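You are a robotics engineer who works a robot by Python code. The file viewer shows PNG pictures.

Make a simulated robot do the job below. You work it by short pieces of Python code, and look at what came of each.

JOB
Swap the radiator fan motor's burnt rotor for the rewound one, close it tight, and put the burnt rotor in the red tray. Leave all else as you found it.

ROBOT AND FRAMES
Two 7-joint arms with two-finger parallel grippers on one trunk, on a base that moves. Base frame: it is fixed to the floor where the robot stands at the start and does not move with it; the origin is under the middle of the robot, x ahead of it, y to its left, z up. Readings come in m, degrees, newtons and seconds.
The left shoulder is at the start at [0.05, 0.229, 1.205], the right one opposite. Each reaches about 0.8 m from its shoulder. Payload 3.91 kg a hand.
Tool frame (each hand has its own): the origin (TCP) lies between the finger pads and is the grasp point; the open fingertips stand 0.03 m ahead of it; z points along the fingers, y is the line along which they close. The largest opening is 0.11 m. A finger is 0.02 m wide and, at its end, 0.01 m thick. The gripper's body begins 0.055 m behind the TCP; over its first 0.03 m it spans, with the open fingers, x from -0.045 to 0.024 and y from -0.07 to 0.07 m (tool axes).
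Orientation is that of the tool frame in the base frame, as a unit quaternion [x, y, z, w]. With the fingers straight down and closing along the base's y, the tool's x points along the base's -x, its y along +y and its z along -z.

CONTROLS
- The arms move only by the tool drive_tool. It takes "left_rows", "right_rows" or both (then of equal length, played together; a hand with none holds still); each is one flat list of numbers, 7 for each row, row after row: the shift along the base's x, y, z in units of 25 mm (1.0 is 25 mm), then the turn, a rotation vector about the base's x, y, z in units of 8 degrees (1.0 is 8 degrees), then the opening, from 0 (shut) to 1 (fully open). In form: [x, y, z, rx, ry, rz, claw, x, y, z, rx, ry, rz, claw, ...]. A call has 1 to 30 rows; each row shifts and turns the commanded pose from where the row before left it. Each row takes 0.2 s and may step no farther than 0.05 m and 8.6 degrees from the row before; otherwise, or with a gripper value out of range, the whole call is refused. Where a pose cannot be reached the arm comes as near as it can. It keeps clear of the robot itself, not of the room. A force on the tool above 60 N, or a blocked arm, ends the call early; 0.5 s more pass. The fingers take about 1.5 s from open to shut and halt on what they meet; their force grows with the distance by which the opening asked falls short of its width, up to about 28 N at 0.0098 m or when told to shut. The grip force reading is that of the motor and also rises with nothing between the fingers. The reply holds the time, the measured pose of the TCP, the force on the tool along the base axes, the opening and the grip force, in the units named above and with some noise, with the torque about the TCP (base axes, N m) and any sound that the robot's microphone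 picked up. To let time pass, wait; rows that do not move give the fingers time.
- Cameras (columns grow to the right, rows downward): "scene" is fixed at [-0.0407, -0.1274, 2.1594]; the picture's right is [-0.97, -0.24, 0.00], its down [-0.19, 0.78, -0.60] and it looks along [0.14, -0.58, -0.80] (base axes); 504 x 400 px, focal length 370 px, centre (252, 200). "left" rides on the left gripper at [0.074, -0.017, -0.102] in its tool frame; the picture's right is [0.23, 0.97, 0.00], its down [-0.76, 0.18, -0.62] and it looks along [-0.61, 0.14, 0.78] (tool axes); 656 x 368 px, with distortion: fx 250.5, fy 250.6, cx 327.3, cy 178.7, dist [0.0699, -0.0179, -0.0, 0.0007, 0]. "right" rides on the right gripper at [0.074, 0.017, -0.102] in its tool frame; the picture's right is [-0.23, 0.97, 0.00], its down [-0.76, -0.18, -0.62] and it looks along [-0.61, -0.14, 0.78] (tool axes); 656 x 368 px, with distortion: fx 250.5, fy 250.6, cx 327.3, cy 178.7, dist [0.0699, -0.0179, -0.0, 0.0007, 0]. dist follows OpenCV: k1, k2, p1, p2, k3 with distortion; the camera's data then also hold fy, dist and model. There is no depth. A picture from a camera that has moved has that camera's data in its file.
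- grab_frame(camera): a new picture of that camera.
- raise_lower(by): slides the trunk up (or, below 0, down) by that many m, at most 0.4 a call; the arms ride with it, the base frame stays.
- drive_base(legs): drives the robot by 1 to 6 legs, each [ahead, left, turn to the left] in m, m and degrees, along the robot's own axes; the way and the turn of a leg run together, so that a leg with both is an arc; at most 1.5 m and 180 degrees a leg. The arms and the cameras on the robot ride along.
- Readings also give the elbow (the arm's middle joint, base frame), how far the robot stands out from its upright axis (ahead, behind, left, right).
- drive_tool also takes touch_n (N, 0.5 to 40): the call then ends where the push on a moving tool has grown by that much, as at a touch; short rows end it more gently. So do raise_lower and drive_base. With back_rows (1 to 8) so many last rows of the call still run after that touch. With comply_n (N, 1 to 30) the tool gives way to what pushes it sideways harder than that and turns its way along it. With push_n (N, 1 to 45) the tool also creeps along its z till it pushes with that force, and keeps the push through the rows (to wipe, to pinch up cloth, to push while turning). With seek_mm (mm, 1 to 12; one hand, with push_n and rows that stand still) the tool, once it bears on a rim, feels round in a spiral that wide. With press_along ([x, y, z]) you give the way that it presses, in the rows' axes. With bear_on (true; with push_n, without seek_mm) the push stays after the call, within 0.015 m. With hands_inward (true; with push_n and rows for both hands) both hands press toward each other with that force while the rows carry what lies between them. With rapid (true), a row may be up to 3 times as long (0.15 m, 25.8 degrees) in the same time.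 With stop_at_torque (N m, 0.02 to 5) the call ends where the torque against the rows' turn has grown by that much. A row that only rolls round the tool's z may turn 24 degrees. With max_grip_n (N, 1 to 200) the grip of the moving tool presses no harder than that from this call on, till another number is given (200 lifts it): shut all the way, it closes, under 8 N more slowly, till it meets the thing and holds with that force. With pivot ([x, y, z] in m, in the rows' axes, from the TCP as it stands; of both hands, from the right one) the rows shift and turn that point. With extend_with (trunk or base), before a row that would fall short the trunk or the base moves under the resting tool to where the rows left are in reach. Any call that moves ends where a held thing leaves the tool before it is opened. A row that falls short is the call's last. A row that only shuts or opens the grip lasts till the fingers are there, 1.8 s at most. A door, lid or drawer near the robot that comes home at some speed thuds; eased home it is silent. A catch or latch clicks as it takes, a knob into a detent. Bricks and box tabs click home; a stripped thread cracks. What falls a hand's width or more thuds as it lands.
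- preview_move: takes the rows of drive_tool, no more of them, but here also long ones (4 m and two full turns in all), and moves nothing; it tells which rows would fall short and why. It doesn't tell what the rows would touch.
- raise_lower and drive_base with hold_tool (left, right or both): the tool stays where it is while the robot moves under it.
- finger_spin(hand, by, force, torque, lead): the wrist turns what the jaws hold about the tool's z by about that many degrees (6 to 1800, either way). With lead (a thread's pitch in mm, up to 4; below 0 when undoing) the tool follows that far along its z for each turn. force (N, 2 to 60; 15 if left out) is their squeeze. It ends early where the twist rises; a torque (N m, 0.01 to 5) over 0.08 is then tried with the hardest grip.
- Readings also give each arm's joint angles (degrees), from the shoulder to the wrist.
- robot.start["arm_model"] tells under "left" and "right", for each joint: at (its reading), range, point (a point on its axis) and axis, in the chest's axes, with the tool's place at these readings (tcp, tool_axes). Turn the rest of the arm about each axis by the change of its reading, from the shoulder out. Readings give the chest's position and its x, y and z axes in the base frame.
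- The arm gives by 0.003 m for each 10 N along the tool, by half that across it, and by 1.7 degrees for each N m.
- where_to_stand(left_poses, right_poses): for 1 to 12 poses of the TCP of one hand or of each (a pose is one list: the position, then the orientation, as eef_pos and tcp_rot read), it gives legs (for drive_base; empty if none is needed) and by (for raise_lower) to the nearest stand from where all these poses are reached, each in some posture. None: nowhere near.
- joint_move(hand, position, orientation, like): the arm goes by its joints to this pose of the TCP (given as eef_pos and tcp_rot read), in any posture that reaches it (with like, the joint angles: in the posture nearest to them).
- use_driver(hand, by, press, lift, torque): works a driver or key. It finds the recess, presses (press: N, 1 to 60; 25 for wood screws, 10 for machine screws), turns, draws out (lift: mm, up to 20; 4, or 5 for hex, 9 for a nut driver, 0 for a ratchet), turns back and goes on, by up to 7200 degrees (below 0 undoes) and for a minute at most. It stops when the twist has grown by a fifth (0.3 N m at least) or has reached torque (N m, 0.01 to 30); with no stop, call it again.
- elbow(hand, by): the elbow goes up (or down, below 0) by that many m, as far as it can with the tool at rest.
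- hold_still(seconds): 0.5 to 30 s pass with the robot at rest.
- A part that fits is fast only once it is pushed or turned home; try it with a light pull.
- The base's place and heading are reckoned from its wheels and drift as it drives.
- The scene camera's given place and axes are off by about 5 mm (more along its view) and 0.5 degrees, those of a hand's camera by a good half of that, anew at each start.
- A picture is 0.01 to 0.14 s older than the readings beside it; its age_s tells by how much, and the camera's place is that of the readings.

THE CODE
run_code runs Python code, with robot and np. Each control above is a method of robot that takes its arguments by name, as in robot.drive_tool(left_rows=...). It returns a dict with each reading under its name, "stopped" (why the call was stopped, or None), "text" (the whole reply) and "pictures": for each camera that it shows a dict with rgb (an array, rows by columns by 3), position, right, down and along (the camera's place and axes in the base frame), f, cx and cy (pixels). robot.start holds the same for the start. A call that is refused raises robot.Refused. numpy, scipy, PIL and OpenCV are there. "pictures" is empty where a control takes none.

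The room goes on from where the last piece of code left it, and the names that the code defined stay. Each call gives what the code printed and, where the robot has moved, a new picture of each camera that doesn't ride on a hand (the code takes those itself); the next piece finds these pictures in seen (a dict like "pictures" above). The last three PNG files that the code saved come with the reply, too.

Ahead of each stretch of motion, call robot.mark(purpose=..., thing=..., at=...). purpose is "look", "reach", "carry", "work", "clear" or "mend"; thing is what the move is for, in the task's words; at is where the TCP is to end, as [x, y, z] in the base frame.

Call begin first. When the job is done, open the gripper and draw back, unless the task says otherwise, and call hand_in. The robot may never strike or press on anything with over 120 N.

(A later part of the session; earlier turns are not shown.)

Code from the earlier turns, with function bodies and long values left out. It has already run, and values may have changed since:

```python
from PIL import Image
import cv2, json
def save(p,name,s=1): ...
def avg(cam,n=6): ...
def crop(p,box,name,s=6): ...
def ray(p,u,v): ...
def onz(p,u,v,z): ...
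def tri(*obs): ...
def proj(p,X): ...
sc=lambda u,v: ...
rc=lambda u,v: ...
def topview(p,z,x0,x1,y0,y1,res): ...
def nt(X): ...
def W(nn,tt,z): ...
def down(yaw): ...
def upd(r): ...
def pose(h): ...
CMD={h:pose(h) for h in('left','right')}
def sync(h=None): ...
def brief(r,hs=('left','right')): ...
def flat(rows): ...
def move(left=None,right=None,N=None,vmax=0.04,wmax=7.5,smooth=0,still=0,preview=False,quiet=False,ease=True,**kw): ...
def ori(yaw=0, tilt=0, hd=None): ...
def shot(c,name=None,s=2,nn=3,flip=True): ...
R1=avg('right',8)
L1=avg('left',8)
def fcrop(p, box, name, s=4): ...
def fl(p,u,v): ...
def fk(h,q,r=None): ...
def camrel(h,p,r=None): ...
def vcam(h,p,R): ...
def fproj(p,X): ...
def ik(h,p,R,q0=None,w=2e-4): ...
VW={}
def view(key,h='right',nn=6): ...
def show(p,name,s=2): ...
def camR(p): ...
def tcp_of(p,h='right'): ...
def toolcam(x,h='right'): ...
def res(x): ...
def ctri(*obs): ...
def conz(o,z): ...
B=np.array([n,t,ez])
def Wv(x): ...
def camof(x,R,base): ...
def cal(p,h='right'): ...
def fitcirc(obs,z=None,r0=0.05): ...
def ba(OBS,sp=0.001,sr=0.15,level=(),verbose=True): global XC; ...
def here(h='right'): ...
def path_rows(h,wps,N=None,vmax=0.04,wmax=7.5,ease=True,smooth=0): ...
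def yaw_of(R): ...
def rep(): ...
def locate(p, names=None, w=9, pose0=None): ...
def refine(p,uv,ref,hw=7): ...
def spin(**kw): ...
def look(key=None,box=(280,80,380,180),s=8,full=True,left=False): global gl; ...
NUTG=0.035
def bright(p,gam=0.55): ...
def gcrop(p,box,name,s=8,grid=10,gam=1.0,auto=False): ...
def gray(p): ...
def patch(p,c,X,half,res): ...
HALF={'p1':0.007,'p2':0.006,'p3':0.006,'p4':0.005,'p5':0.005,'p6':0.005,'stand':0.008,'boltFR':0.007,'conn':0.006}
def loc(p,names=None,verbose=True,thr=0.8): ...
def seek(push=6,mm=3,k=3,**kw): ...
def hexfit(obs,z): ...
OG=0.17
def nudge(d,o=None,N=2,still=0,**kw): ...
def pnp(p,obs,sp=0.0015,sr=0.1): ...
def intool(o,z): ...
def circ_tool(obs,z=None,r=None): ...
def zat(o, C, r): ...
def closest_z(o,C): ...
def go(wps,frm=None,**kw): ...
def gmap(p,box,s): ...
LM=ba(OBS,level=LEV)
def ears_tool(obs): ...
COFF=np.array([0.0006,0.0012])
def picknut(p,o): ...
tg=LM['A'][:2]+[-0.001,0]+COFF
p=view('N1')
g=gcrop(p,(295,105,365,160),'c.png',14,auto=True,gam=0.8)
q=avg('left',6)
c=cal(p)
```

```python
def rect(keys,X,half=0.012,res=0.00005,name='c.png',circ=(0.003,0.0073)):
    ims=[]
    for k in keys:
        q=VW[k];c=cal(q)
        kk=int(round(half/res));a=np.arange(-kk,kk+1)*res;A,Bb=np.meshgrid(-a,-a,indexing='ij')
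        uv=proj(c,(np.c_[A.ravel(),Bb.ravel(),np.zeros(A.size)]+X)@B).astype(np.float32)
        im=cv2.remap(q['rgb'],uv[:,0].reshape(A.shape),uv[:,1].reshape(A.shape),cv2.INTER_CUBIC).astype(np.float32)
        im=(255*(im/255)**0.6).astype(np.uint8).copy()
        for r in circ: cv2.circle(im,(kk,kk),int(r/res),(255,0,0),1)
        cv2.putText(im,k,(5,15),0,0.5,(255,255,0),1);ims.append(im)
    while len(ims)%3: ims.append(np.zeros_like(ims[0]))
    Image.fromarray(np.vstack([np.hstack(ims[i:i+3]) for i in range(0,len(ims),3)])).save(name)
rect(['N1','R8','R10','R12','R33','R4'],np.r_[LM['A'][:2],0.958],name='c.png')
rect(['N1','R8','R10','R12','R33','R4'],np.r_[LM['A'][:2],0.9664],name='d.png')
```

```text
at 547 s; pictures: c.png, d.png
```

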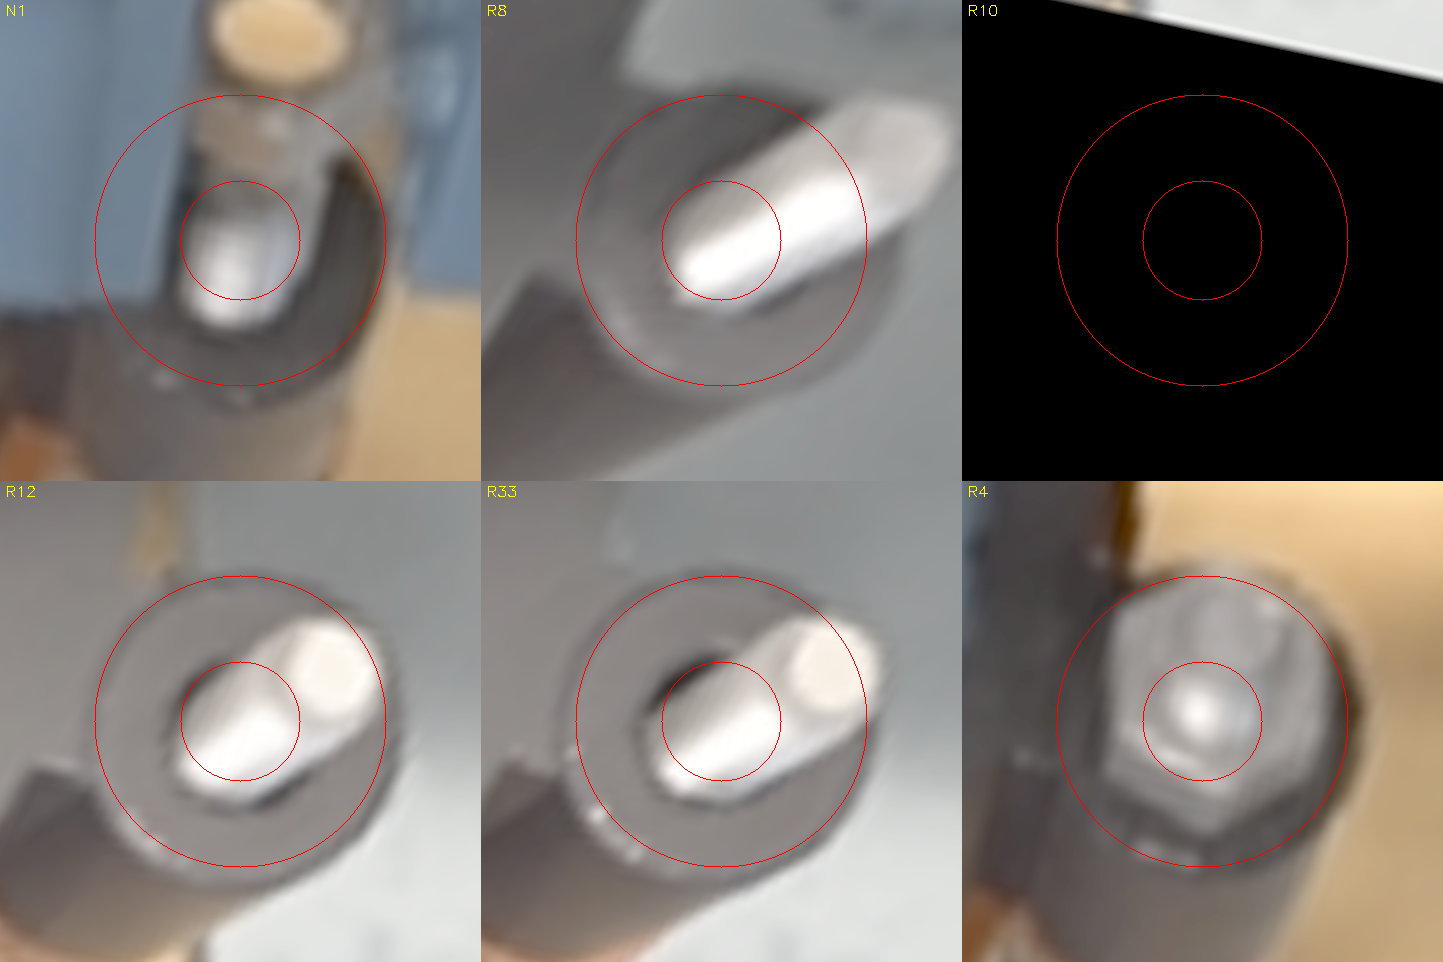

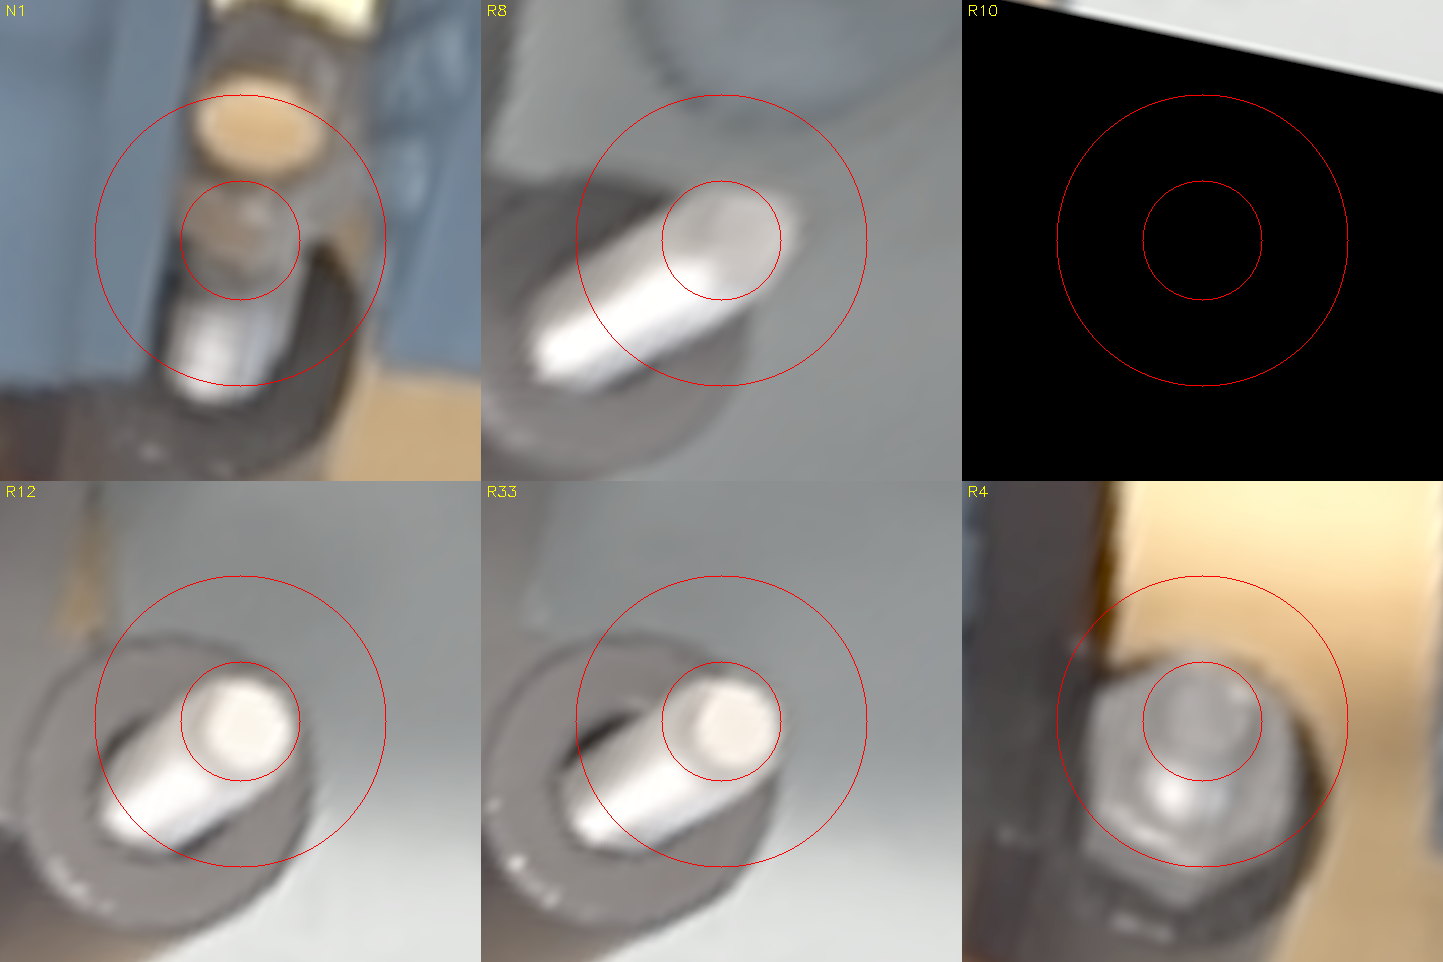

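```python
LM['A']=np.array([0.6896,-0.2209,0.9664])
c=nt(CMD['right'][0])
tg=c[:2]+[-0.0015,0]
go([((*tg,1.0005),0,NUTG)],vmax=0.002,ease=False,quiet=True)
r=go([((*tg,0.993),0,NUTG)],vmax=0.0015,ease=False,touch_n=3)
p=view('N2');loc(p)
g=gcrop(p,(295,105,365,160),'c.png',14,auto=True,gam=0.8)
q=avg('left',6);gl=gcrop(q,(225,40,290,95),'l.png',14)
```

```text
at [ 0.6877 -0.2201  1.0014] yaw,lean (np.float64(0.3), array([-0.05,  0.08]))
t 549.4 stopped: stopped in row 5 (right hand): the force on the tool changed by as much as was asked; the commanded pose now lies on the row's line, as far along as the tool got
  right nt [ 0.6865 -0.2209  0.9936] F [-0.8, -0.5, 0.1] T [-0.03, -0.01, 0.01] gap 0.0093 gf 16.9 J [83.1, 21.4, -86.9, 111.1, -95.7, 92.9, -90.1]
  > right joints allow a turn about the tool's z of: [260.0, -80.0]
  > stopped in row 5 (right hand): the force on the tool changed by as much as was asked; the commanded pose now lies on the row's line, as far along as the tool got
   at [ 0.687  -0.2208  0.9925] yaw,lean (np.float64(0.21), array([-0.1 , -0.14]))
   loc [ 0.6878 -0.2211  0.9929] corr mm [ 0.8 -0.3  0.4] [('p1', 0.96), ('p2', 0.96), ('p3', 0.97), ('p4', 0.98), ('boltFR', 0.98), ('conn', 0.98)] rms 0.23
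at 549 s; pictures: scene, c.png, l.png
```

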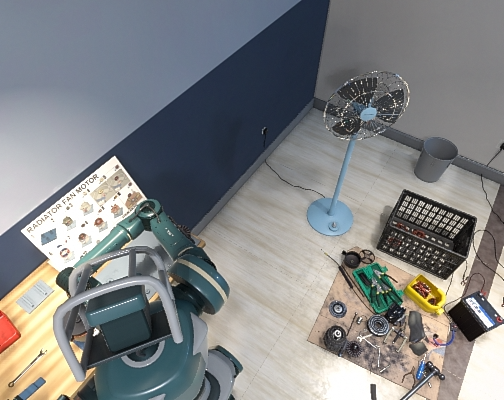

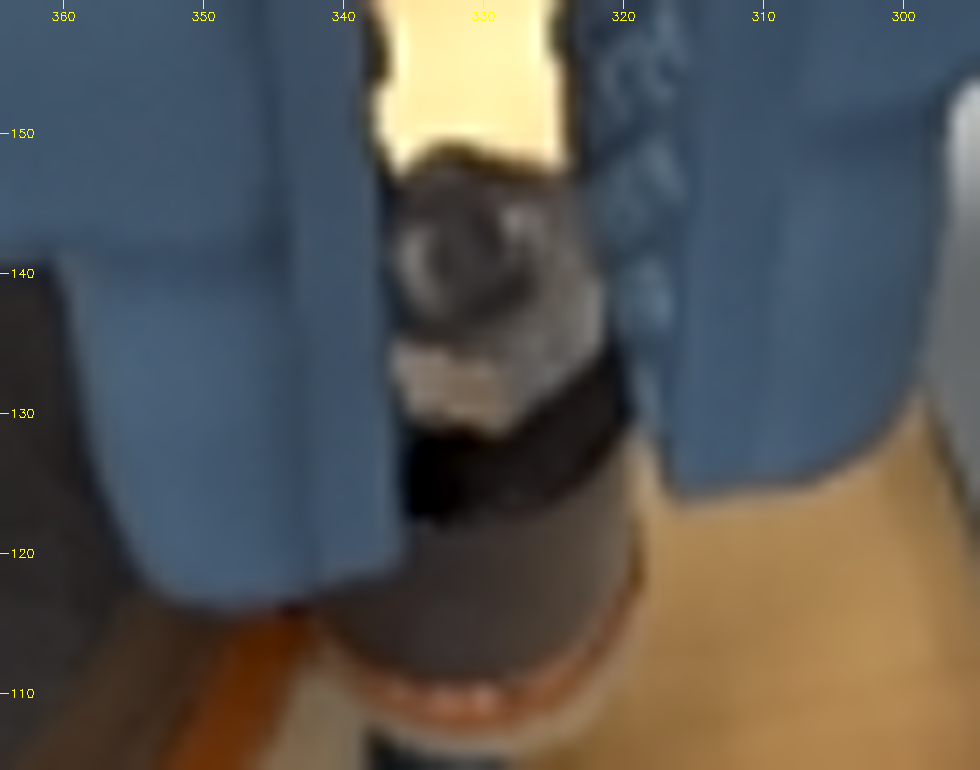

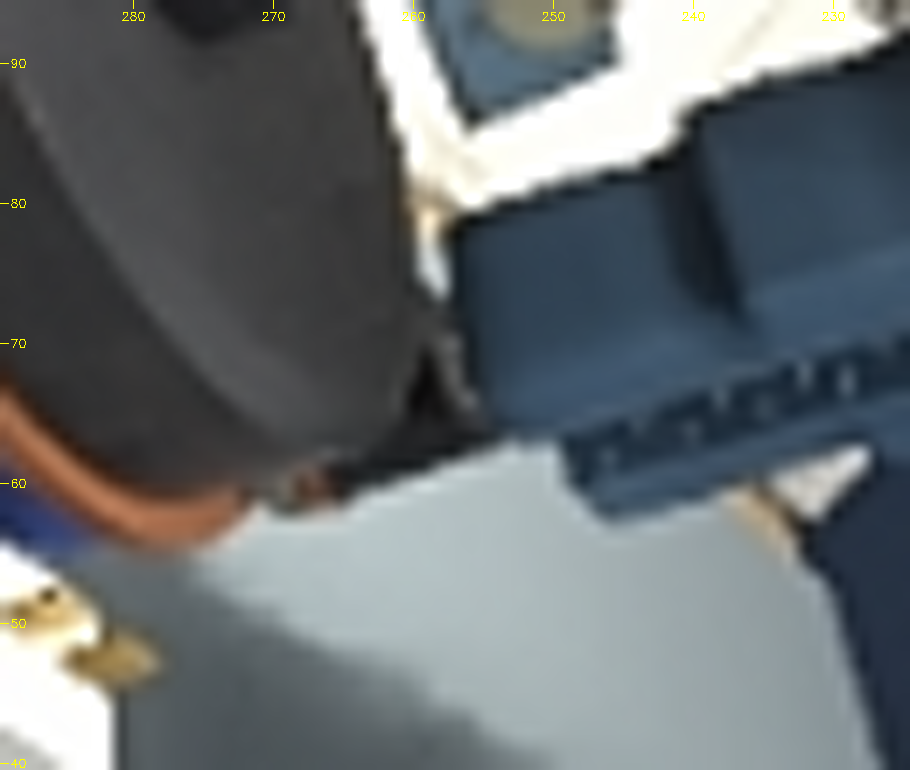

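```python
robot.mark(purpose='work',thing='first cover nut',at=W(0.6896,-0.2209,0.9888).tolist())
go([(None,None,0.125)],N=1,quiet=True)
nudge([0.0018,0.0001,0.0003],o=0.125,N=2,quiet=True)
r=spin(by=1800,force=15,lead=1.0)
p=view('N3');loc(p);show(p,'r.png')
g=gcrop(p,(295,105,365,160),'c.png',14,auto=True,gam=0.8)
q=avg('left',6);gl=gcrop(q,(225,40,290,95),'l.png',14)
```

```text
at [ 0.6874 -0.22    0.9935] yaw,lean (np.float64(0.23), array([-0.12, -0.07]))
   at [ 0.6893 -0.2211  0.9934] yaw,lean (np.float64(0.21), array([-0.13, -0.16]))
t 615.1 stopped: None
  right nt [ 0.6891 -0.222   0.9914] F [-0.9, -0.4, 0.4] T [0.01, 0.0, 0.02] gap 0.0175 gf 0.0 J [71.4, 20.1, -75.3, 111.5, -104.2, 103.2, 149.0]
  > fingers rolled: 1320.0
  > strokes: 8
  meanF [0.21, -0.21, -0.06]
   at [ 0.689  -0.2216  0.9904] yaw,lean (np.float64(119.13), array([0.63, 0.32]))
   loc [ 0.6886 -0.2207  0.9906] corr mm [-0.3  0.9  0.2] [('boltFR', 0.92)] rms 0.17
at 615 s; pictures: scene, r.png, c.png, l.png
```

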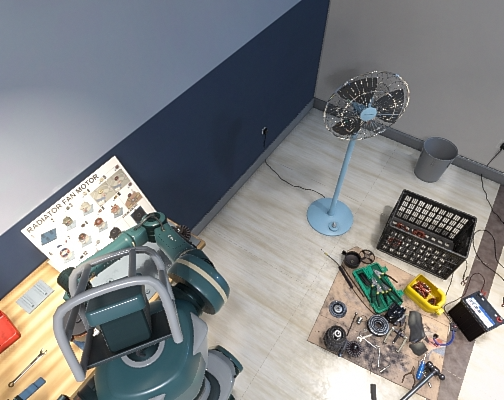

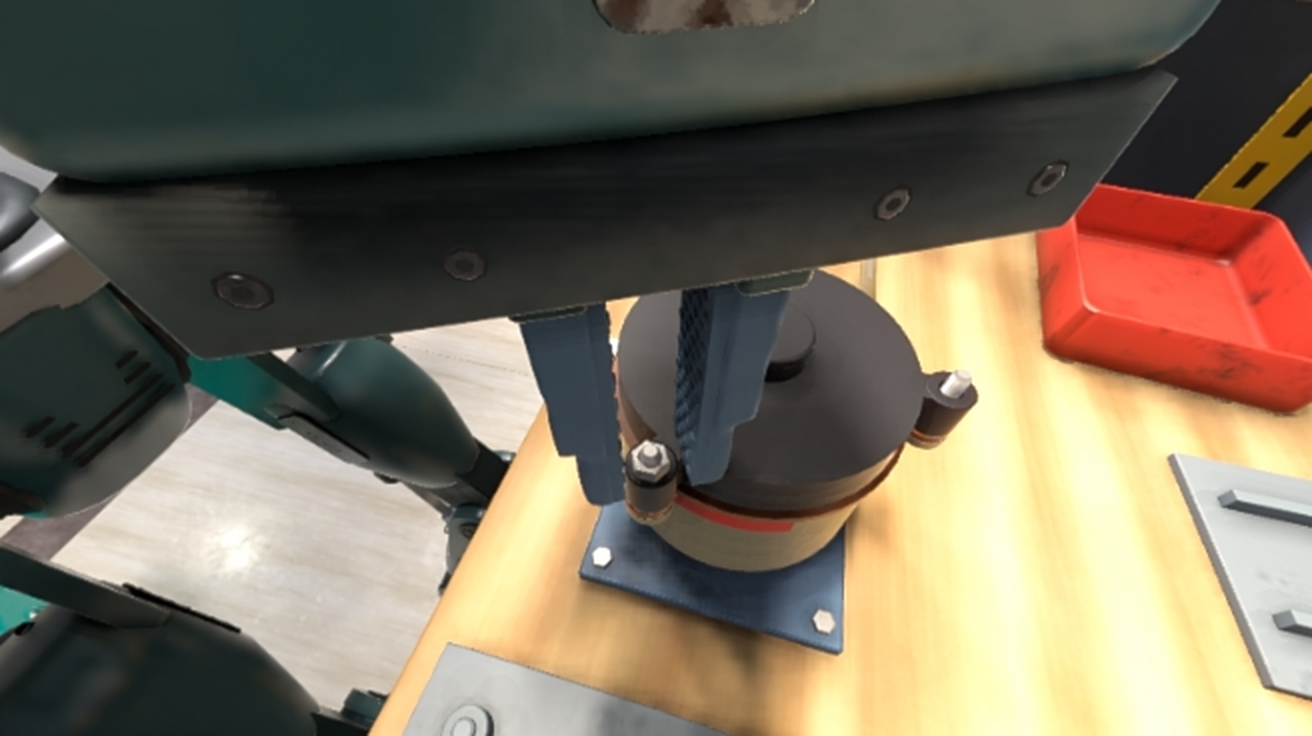

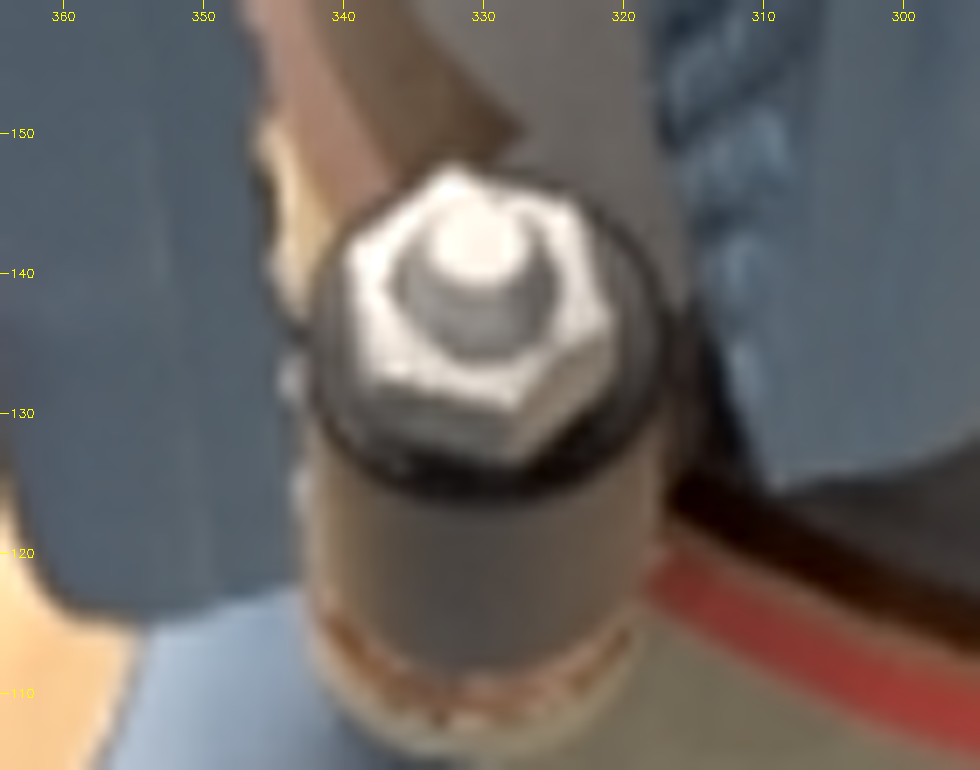

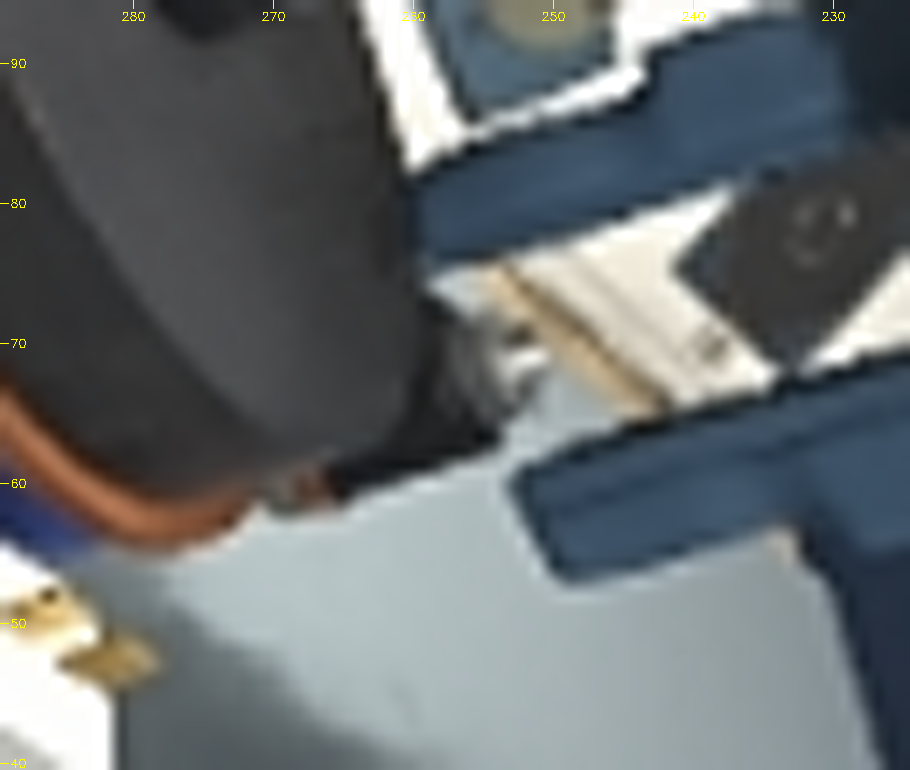

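```python
r=spin(by=720,force=15,lead=1.0,torque=1.0)
print(r['text'][-600:])
p=view('N4');loc(p);show(p,'r.png')
g=gcrop(p,(295,105,365,160),'c.png',14,auto=True,gam=0.8)
q=avg('left',6);gl=gcrop(q,(225,40,290,95),'l.png',14)
```

```text
t 644.3 stopped: it turns too hard, or the strokes slip, at about 0.29 N m
  right nt [ 0.6892 -0.2218  0.9909] F [0.2, 0.0, -0.3] T [-0.02, 0.01, -0.05] gap 0.0173 gf 0.0 J [79.0, 21.5, -83.2, 111.3, -98.9, 95.8, 4.9]
  > fingers rolled: 193.0
  > strokes: 4
  > stopped: it turns too hard, or the strokes slip, at about 0.29 N m
  meanF [-0.13, 0.04, 0.05]
   at [ 0.6882 -0.2214  0.9905] yaw,lean (np.float64(-95.57), array([0.31, 0.38]))
force: [0.2, 0.0, -0.3]
right_mean force: [-0.13, 0.04, 0.05]
right_torque: [-0.02, 0.01, -0.05]
right_finger_gap: 0.0173
right_finger_force: 0.0
right_joint angles: [79.0, 21.5, -83.2, 111.3, -98.9, 95.8, 4.9]
right_elbow: [0.4384, -0.7248, 1.1511]
trunk travel left (down, up): [-0.425, 0.078]
robot x, y, heading: [0.2301, -0.3028, -19.9]
stands out: [0.426, 0.295, 0.587, 0.38]
chest position: [0.2274, -0.3011, 1.2057]
chest axes: [[0.9393, -0.3431, 0.0], [0.3431, 0.9393, 0.0], [0.0, 0.0, 1.0]]
fingers rolled: 193.0
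strokes: 4
stopped: it turns too hard, or the strokes slip, at about 0.29 N m
   loc [ 0.6882 -0.2214  0.9905] corr mm [0. 0. 0.] [] rms None
at 644 s; pictures: scene, r.png, c.png, l.png
```

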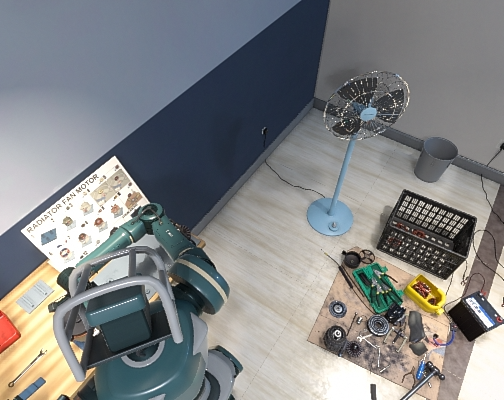

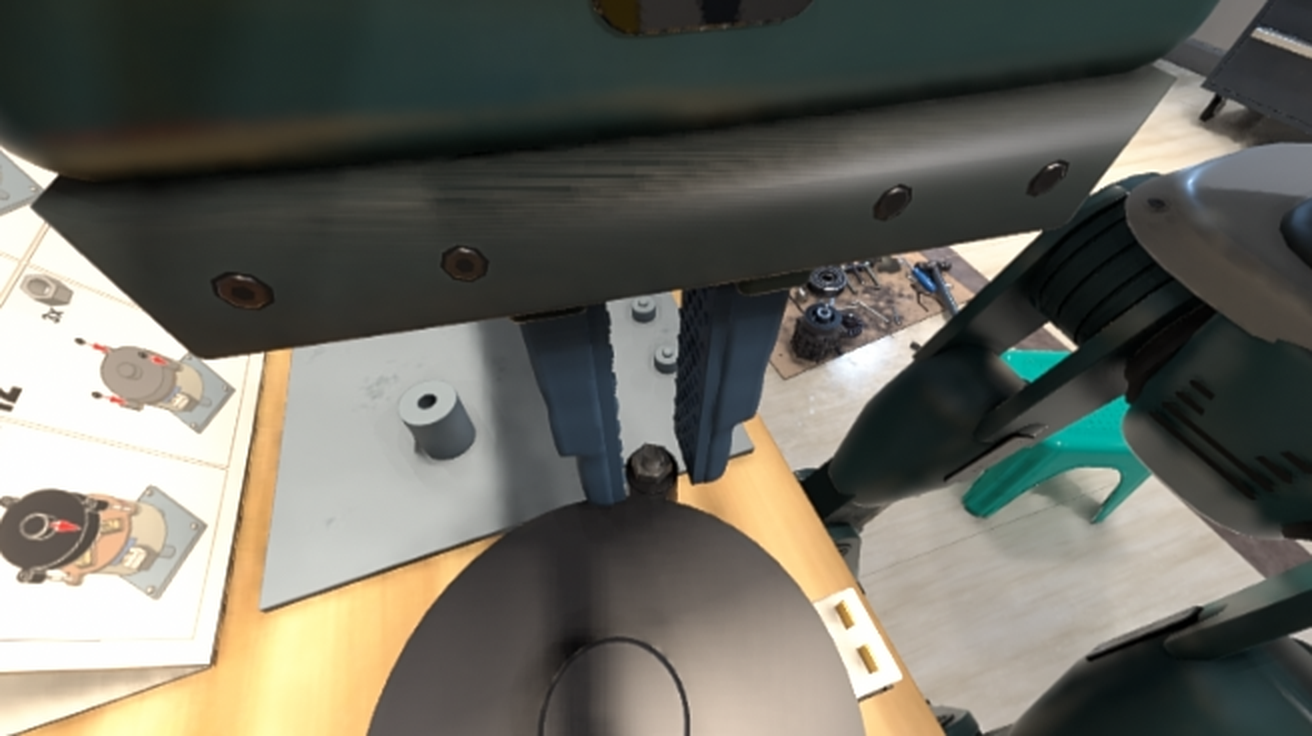

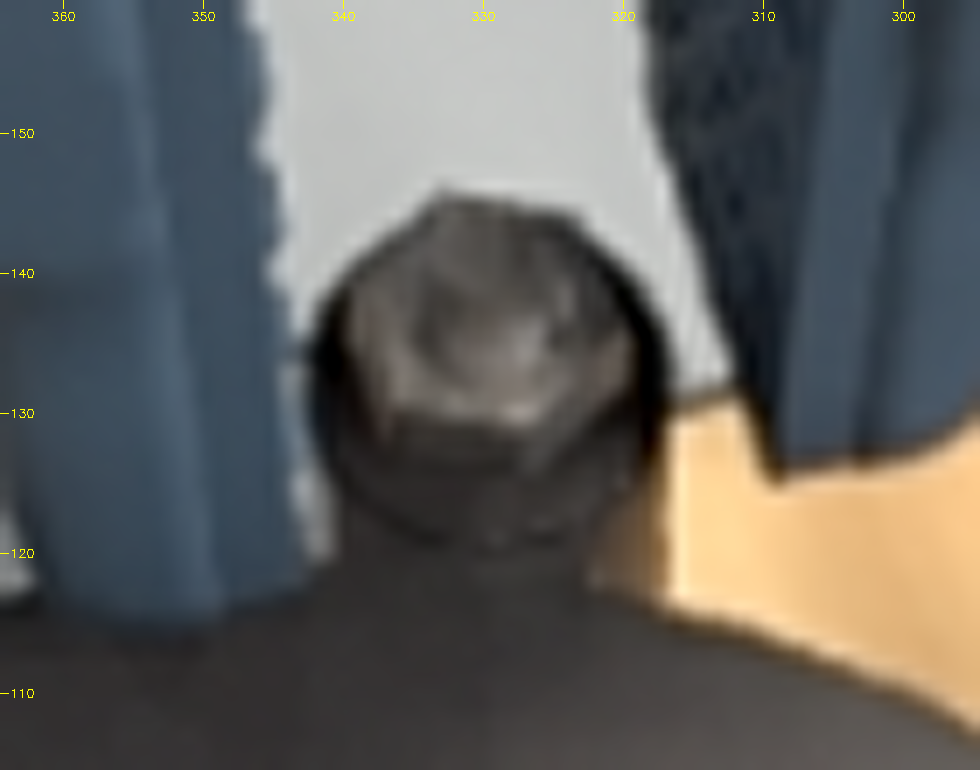

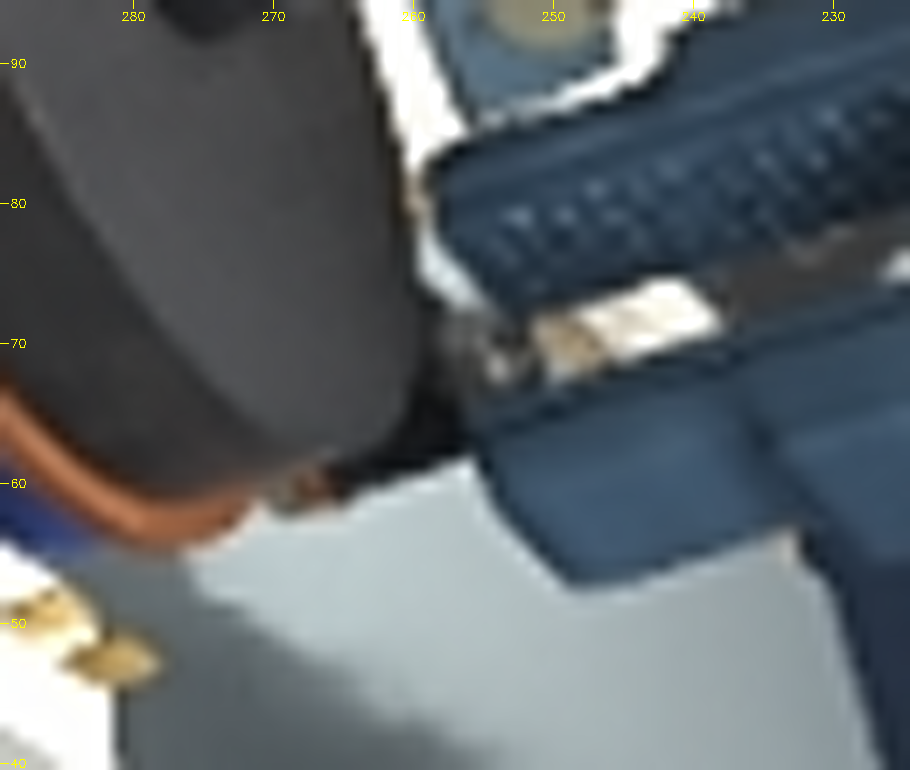

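```python
print(hexfit([g(445,190),g(580,215),g(635,345),g(535,425),g(385,405),g(345,280)],0.9629))
a=p['rgb'][40:300,520:656]
im=Image.fromarray(a).rotate(180).rotate(-90,expand=True).resize((260*5,136*5),Image.LANCZOS);im.save('d.png')
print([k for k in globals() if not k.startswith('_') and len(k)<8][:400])
import glob;print(glob.glob('*.png'))
```

```text
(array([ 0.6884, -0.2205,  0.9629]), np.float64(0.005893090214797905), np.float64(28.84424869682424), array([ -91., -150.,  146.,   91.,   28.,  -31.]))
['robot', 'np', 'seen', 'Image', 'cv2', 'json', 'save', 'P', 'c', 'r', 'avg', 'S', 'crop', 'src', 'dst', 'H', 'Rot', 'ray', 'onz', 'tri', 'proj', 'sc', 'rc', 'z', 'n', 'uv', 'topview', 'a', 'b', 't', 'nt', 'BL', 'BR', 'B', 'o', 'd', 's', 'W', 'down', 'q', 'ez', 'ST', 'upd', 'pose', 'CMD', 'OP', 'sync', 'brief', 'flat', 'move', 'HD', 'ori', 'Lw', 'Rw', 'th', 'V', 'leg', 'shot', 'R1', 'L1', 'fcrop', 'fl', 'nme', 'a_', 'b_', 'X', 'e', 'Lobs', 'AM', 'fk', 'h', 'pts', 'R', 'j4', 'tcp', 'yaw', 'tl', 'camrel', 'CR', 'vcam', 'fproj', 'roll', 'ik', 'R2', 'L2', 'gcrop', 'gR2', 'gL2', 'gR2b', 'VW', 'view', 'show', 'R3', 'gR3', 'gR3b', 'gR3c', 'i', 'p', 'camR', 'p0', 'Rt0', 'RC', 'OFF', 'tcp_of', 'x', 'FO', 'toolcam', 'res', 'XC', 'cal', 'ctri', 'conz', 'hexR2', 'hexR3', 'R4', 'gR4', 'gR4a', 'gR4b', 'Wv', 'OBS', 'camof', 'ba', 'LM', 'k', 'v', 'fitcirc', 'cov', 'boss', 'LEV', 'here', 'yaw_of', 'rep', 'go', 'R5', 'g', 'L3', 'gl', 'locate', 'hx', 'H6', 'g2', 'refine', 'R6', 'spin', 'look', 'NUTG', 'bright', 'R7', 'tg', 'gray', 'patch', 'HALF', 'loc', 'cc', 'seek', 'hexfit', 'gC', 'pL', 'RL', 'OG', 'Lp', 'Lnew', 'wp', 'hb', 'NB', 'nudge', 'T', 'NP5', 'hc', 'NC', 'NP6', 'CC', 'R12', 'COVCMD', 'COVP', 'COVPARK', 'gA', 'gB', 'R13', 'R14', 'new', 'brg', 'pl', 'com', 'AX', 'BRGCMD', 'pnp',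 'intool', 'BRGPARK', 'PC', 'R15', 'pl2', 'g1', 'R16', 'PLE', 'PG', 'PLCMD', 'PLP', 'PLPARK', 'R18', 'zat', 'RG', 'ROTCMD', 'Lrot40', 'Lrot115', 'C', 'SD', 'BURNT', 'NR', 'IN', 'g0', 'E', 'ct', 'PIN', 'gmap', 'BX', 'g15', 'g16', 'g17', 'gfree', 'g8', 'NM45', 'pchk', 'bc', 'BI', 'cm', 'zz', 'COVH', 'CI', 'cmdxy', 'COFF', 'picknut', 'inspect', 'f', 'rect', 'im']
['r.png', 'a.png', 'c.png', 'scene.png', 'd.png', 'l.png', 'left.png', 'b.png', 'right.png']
at 644 s; pictures: d.png
```

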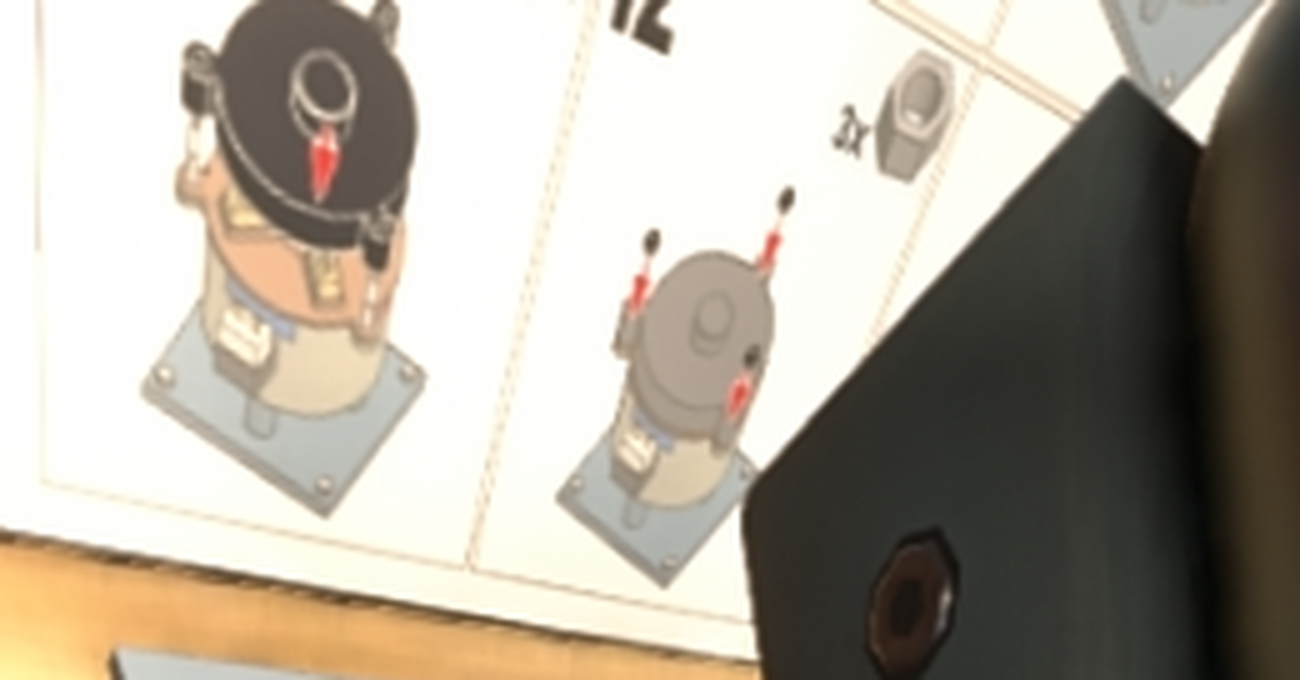

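```python
robot.mark(purpose='work',thing='first cover nut',at=W(0.6896,-0.2209,0.9888).tolist())
print(nt(CMD['right'][0]),yaw_of(CMD['right'][1]))
c=nt(CMD['right'][0])
r=go([((c[0]+0.0008,c[1]+0.0008,c[2]-0.0012),-91,0.157)],N=2,ease=False,touch_n=4)
r=go([(None,None,0.0)],N=1,still=2)
for y in (-96,-101,-106):
    r=go([(None,y,0.0)],N=2,ease=False,still=2,stop_at_torque=0.6)
    if r['stopped'] or r['right_finger_gap']>0.0098: break
p=view('N5');g=gcrop(p,(295,105,365,160),'c.png',14,auto=True,gam=0.6)
```

```text
[ 0.6882 -0.2214  0.9905] (np.float64(-95.57), array([0.31, 0.38]))
t 645.2 stopped: None
  right nt [ 0.6892 -0.2191  0.9891] F [-0.2, 0.1, 0.0] T [0.01, -0.01, -0.02] gap 0.0173 gf 0.0 J [79.3, 21.0, -83.7, 110.5, -98.4, 96.0, 0.1]
  > right joints allow a turn about the tool's z of: [170.0, -170.0]
   at [ 0.6886 -0.2222  0.9894] yaw,lean (np.float64(-90.75), array([-0.07, -0.33]))
t 646.2 stopped: None
  right nt [ 0.6887 -0.2191  0.9891] F [-0.3, -0.5, 0.5] T [0.0, 0.08, -0.01] gap 0.0092 gf 28.4 J [79.3, 21.0, -83.7, 110.6, -98.5, 96.1, 0.1]
  > right joints allow a turn about the tool's z of: [170.0, -170.0]
   at [ 0.6882 -0.2222  0.9893] yaw,lean (np.float64(-90.73), array([-0.06, -0.32]))
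t 647.1 stopped: None
  right nt [ 0.6887 -0.219   0.9891] F [0.0, 0.2, -0.6] T [0.04, 0.0, 0.13] gap 0.0096 gf 27.8 J [79.0, 21.0, -83.4, 110.7, -98.7, 96.2, 4.9]
  > right joints allow a turn about the tool's z of: [170.0, -170.0]
   at [ 0.6887 -0.2212  0.9894] yaw,lean (np.float64(-95.61), array([ 0.05, -0.09]))
t 648.0 stopped: None
  right nt [ 0.6888 -0.2188  0.9891] F [-3.0, 1.3, 0.5] T [0.01, 0.03, 0.18] gap 0.0098 gf 28.3 J [78.8, 20.9, -83.2, 110.4, -98.6, 96.5, 10.0]
  > right joints allow a turn about the tool's z of: [160.0, -180.0]
   at [ 0.6885 -0.2208  0.9894] yaw,lean (np.float64(-100.81), array([-0.31, -0.21]))
t 648.9 stopped: None
  right nt [ 0.6892 -0.2201  0.9879] F [-2.6, -1.9, -0.1] T [-0.05, 0.01, 0.12] gap 0.0099 gf 28.5 J [78.6, 20.8, -82.9, 110.5, -98.9, 96.6, 15.0]
  > right joints allow a turn about the tool's z of: [160.0, -180.0]
   at [ 0.6891 -0.2207  0.9896] yaw,lean (np.float64(-105.72), array([-0.1 , -0.13]))
at 649 s; pictures: scene, c.png
```

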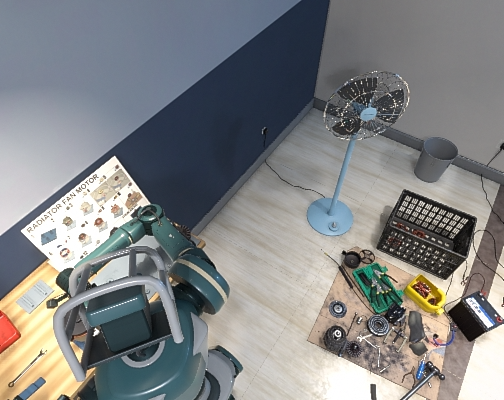

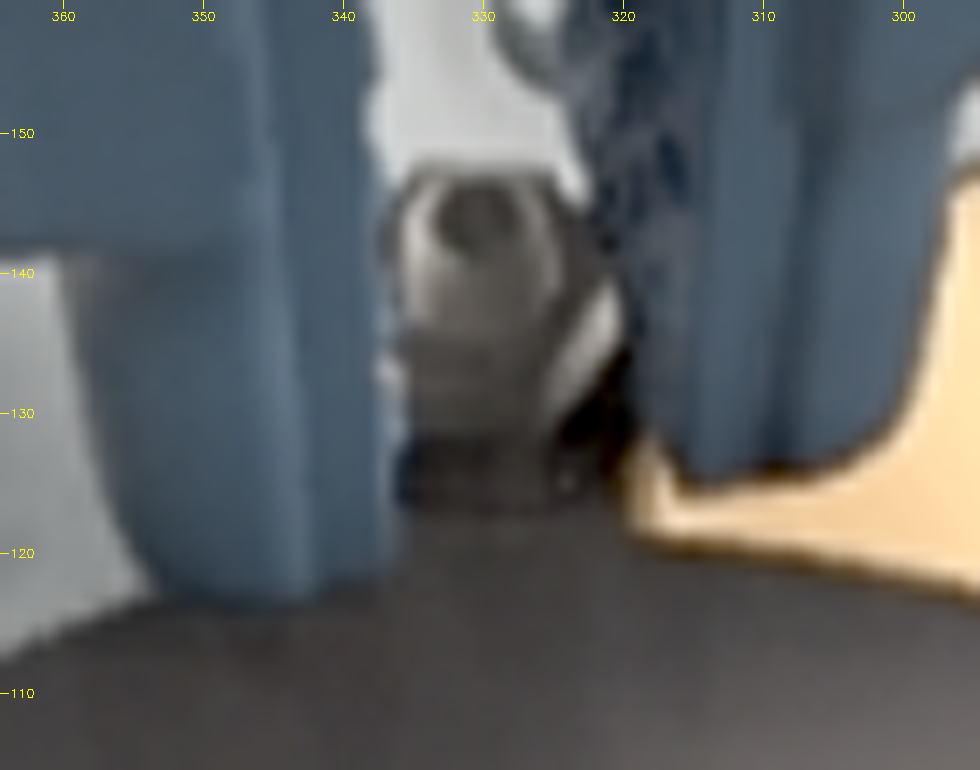

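```python
print(list(VW.keys()))
for k in ['R1','L1']:
    v=globals()[k];print(k,type(v),v['position'] if isinstance(v,dict) else None)
show(R1,'a.png');show(L1,'b.png')
```

```text
['R3', 'R4', 'R2', 'R5', 'R6', 'last', 'R7', 'R8', 'R9', 'R10', 'R11', 'R12', 'covgrip', 'covpark', 'R13', 'R14', 'brg0', 'brgpark', 'R15', 'R16', 'R17', 'plfree', 'plpark', 'R18', 'rot0', 'rotgrip', 'rot12', 'rot40', 'rot115', 'rotst', 'R19', 'nrot0', 'nrot40', 'nrotin', 'R20', 'R21', 'R22', 'R23', 'R24', 'R25', 'plseat', 'R26', 'R27', 'R28', 'R29', 'brgseat', 'R30', 'R31', 'R32', 'R33', 'R34', 'n1a', 'N1', 'N2', 'N3', 'N4', 'N5']
R1 <class 'dict'> [ 0.4801 -0.6568  1.1693]
L1 <class 'dict'> [ 0.5426 -0.2229  1.2187]
at 649 s; pictures: a.png, b.png
```

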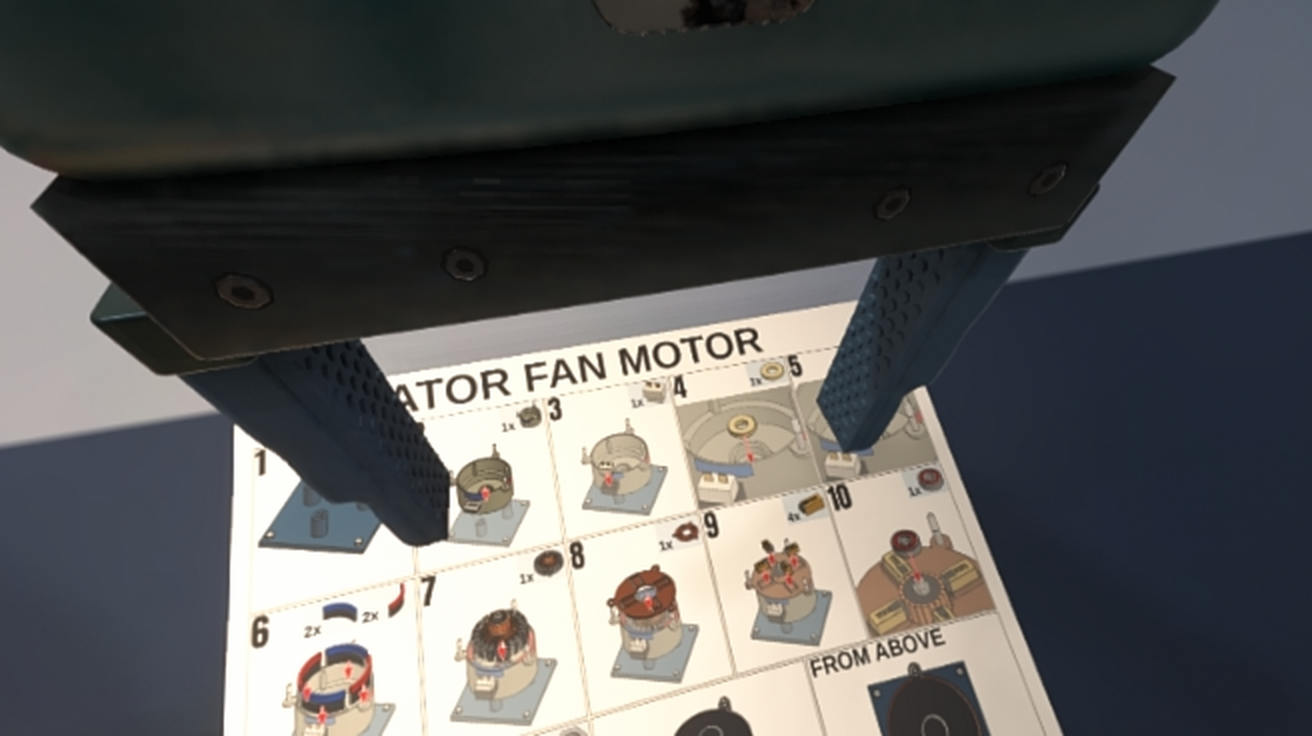

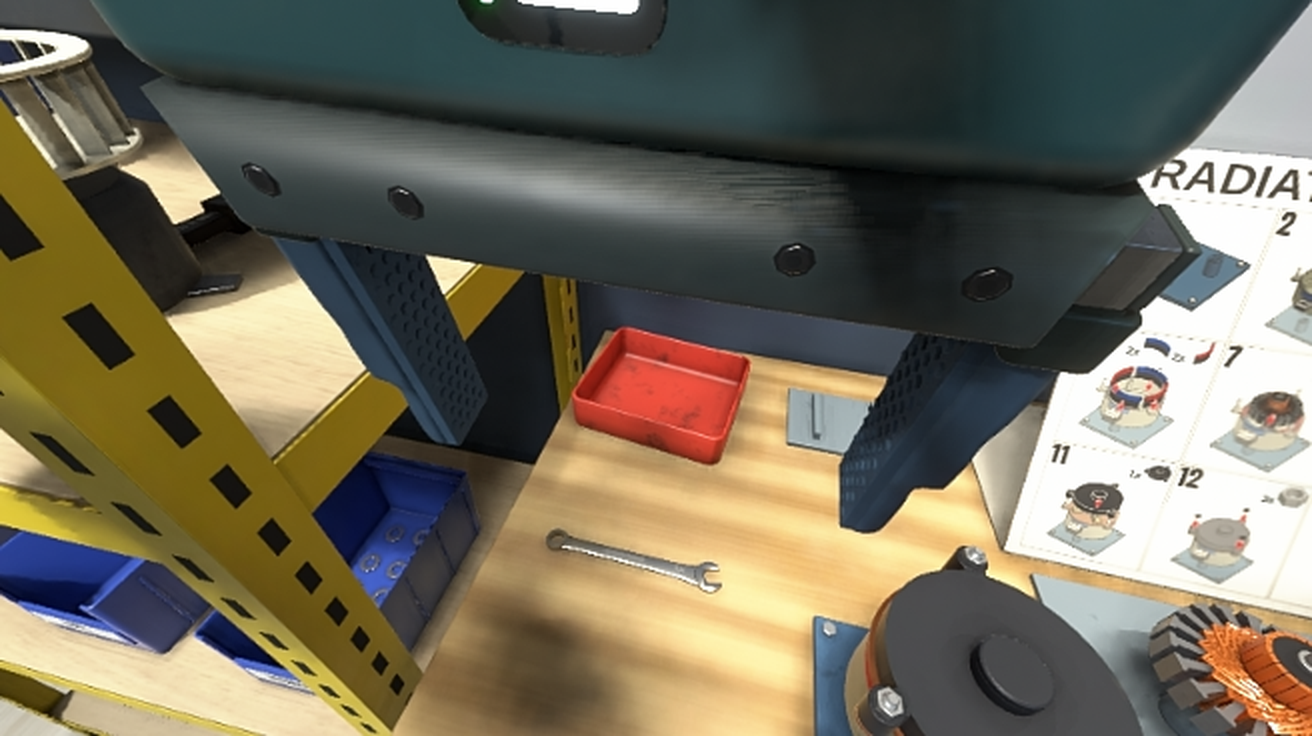

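```python
robot.mark(purpose='reach',thing='second cover nut',at=W(0.6428,-0.4662,0.8975).tolist())
go([(None,None,OG)],N=1,quiet=True)
c=nt(CMD['right'][0])
tg=np.array([0.6428,-0.4662])+COFF
go([((c[0],c[1],1.012),-103,OG),((0.675,-0.27,1.025),-75,OG),((0.648,-0.43,0.99),-15,OG),((*tg,0.95),0,OG),((*tg,0.918),0,OG)],vmax=0.035,smooth=2,quiet=True)
go([((*tg,0.908),0,OG)],vmax=0.004,ease=False)
p=view('N6');loc(p,['p1','p2','p3','p4'])
g=gcrop(p,(295,105,365,160),'c.png',14,auto=True,gam=0.8)
```

```text
at [ 0.6895 -0.2199  0.9894] yaw,lean (np.float64(-105.92), array([-0.14, -0.19]))
   at [ 0.6458 -0.4667  0.918 ] yaw,lean (np.float64(0.07), array([ 0.03, -0.14]))
t 654.5 stopped: None
  right nt [ 0.6452 -0.4653  0.909 ] F [0.5, 0.2, 0.0] T [0.01, 0.0, 0.03] gap 0.0187 gf 0.2 J [65.4, 70.7, -86.5, 129.9, -109.1, 80.3, -118.7]
  > right joints allow a turn about the tool's z of: [290.0, -50.0]
   at [ 0.6466 -0.4653  0.9085] yaw,lean (np.float64(-0.06), array([ 0.03, -0.06]))
   loc [ 0.6459 -0.4648  0.9085] corr mm [-0.7  0.5  0. ] [('p2', 0.95)] rms 0.07
at 655 s; pictures: scene, c.png
```

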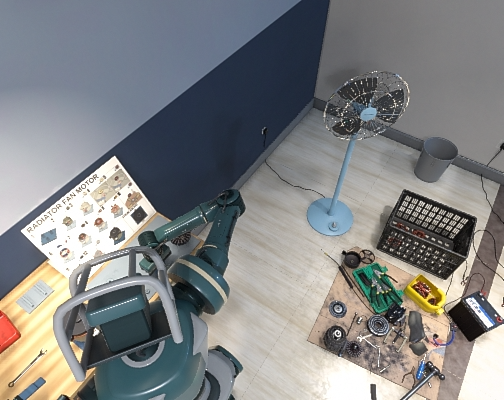

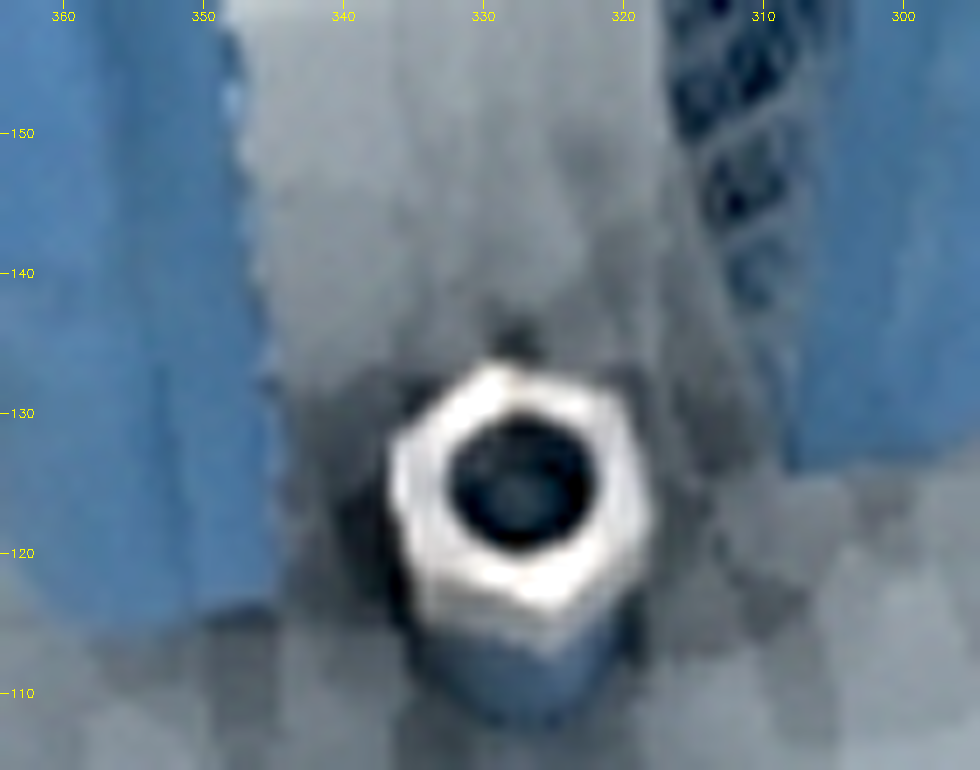

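```python
o=g(521,482)
print(intool(o,0.0375),conz(o,0.871))
x=nt(p['pose'][0]);e=intool(o,x[2]-0.871)
c=nt(CMD['right'][0]).copy();tg=c[:2]+0.85*np.array([-e[0],e[1]])
r=go([((*tg,c[2]-0.005),0,OG),((*tg,c[2]-(x[2]-0.8975)),0,OG)],vmax=0.003,ease=False,touch_n=3)
p=view('N7');loc(p,['p1','p2','p3','p4'])
g=gcrop(p,(295,105,365,160),'c.png',14,auto=True,gam=0.8)
```

```text
[ 0.0037 -0.0007  0.0375] [ 0.6422 -0.4656  0.871 ]
t 655.8 stopped: None
  right nt [ 0.6401 -0.4664  0.8966] F [0.4, 0.6, 0.6] T [0.02, 0.02, -0.01] gap 0.0187 gf 0.1 J [63.8, 70.8, -87.4, 129.8, -111.2, 78.7, -118.4]
  > right joints allow a turn about the tool's z of: [290.0, -50.0]
   at [ 0.6405 -0.4669  0.8963] yaw,lean (np.float64(0.03), array([ 0.01, -0.22]))
   loc [ 0.6409 -0.4661  0.8977] corr mm [0.3 0.8 1.5] [('p2', 0.96)] rms 0.11
at 656 s; pictures: scene, c.png
```

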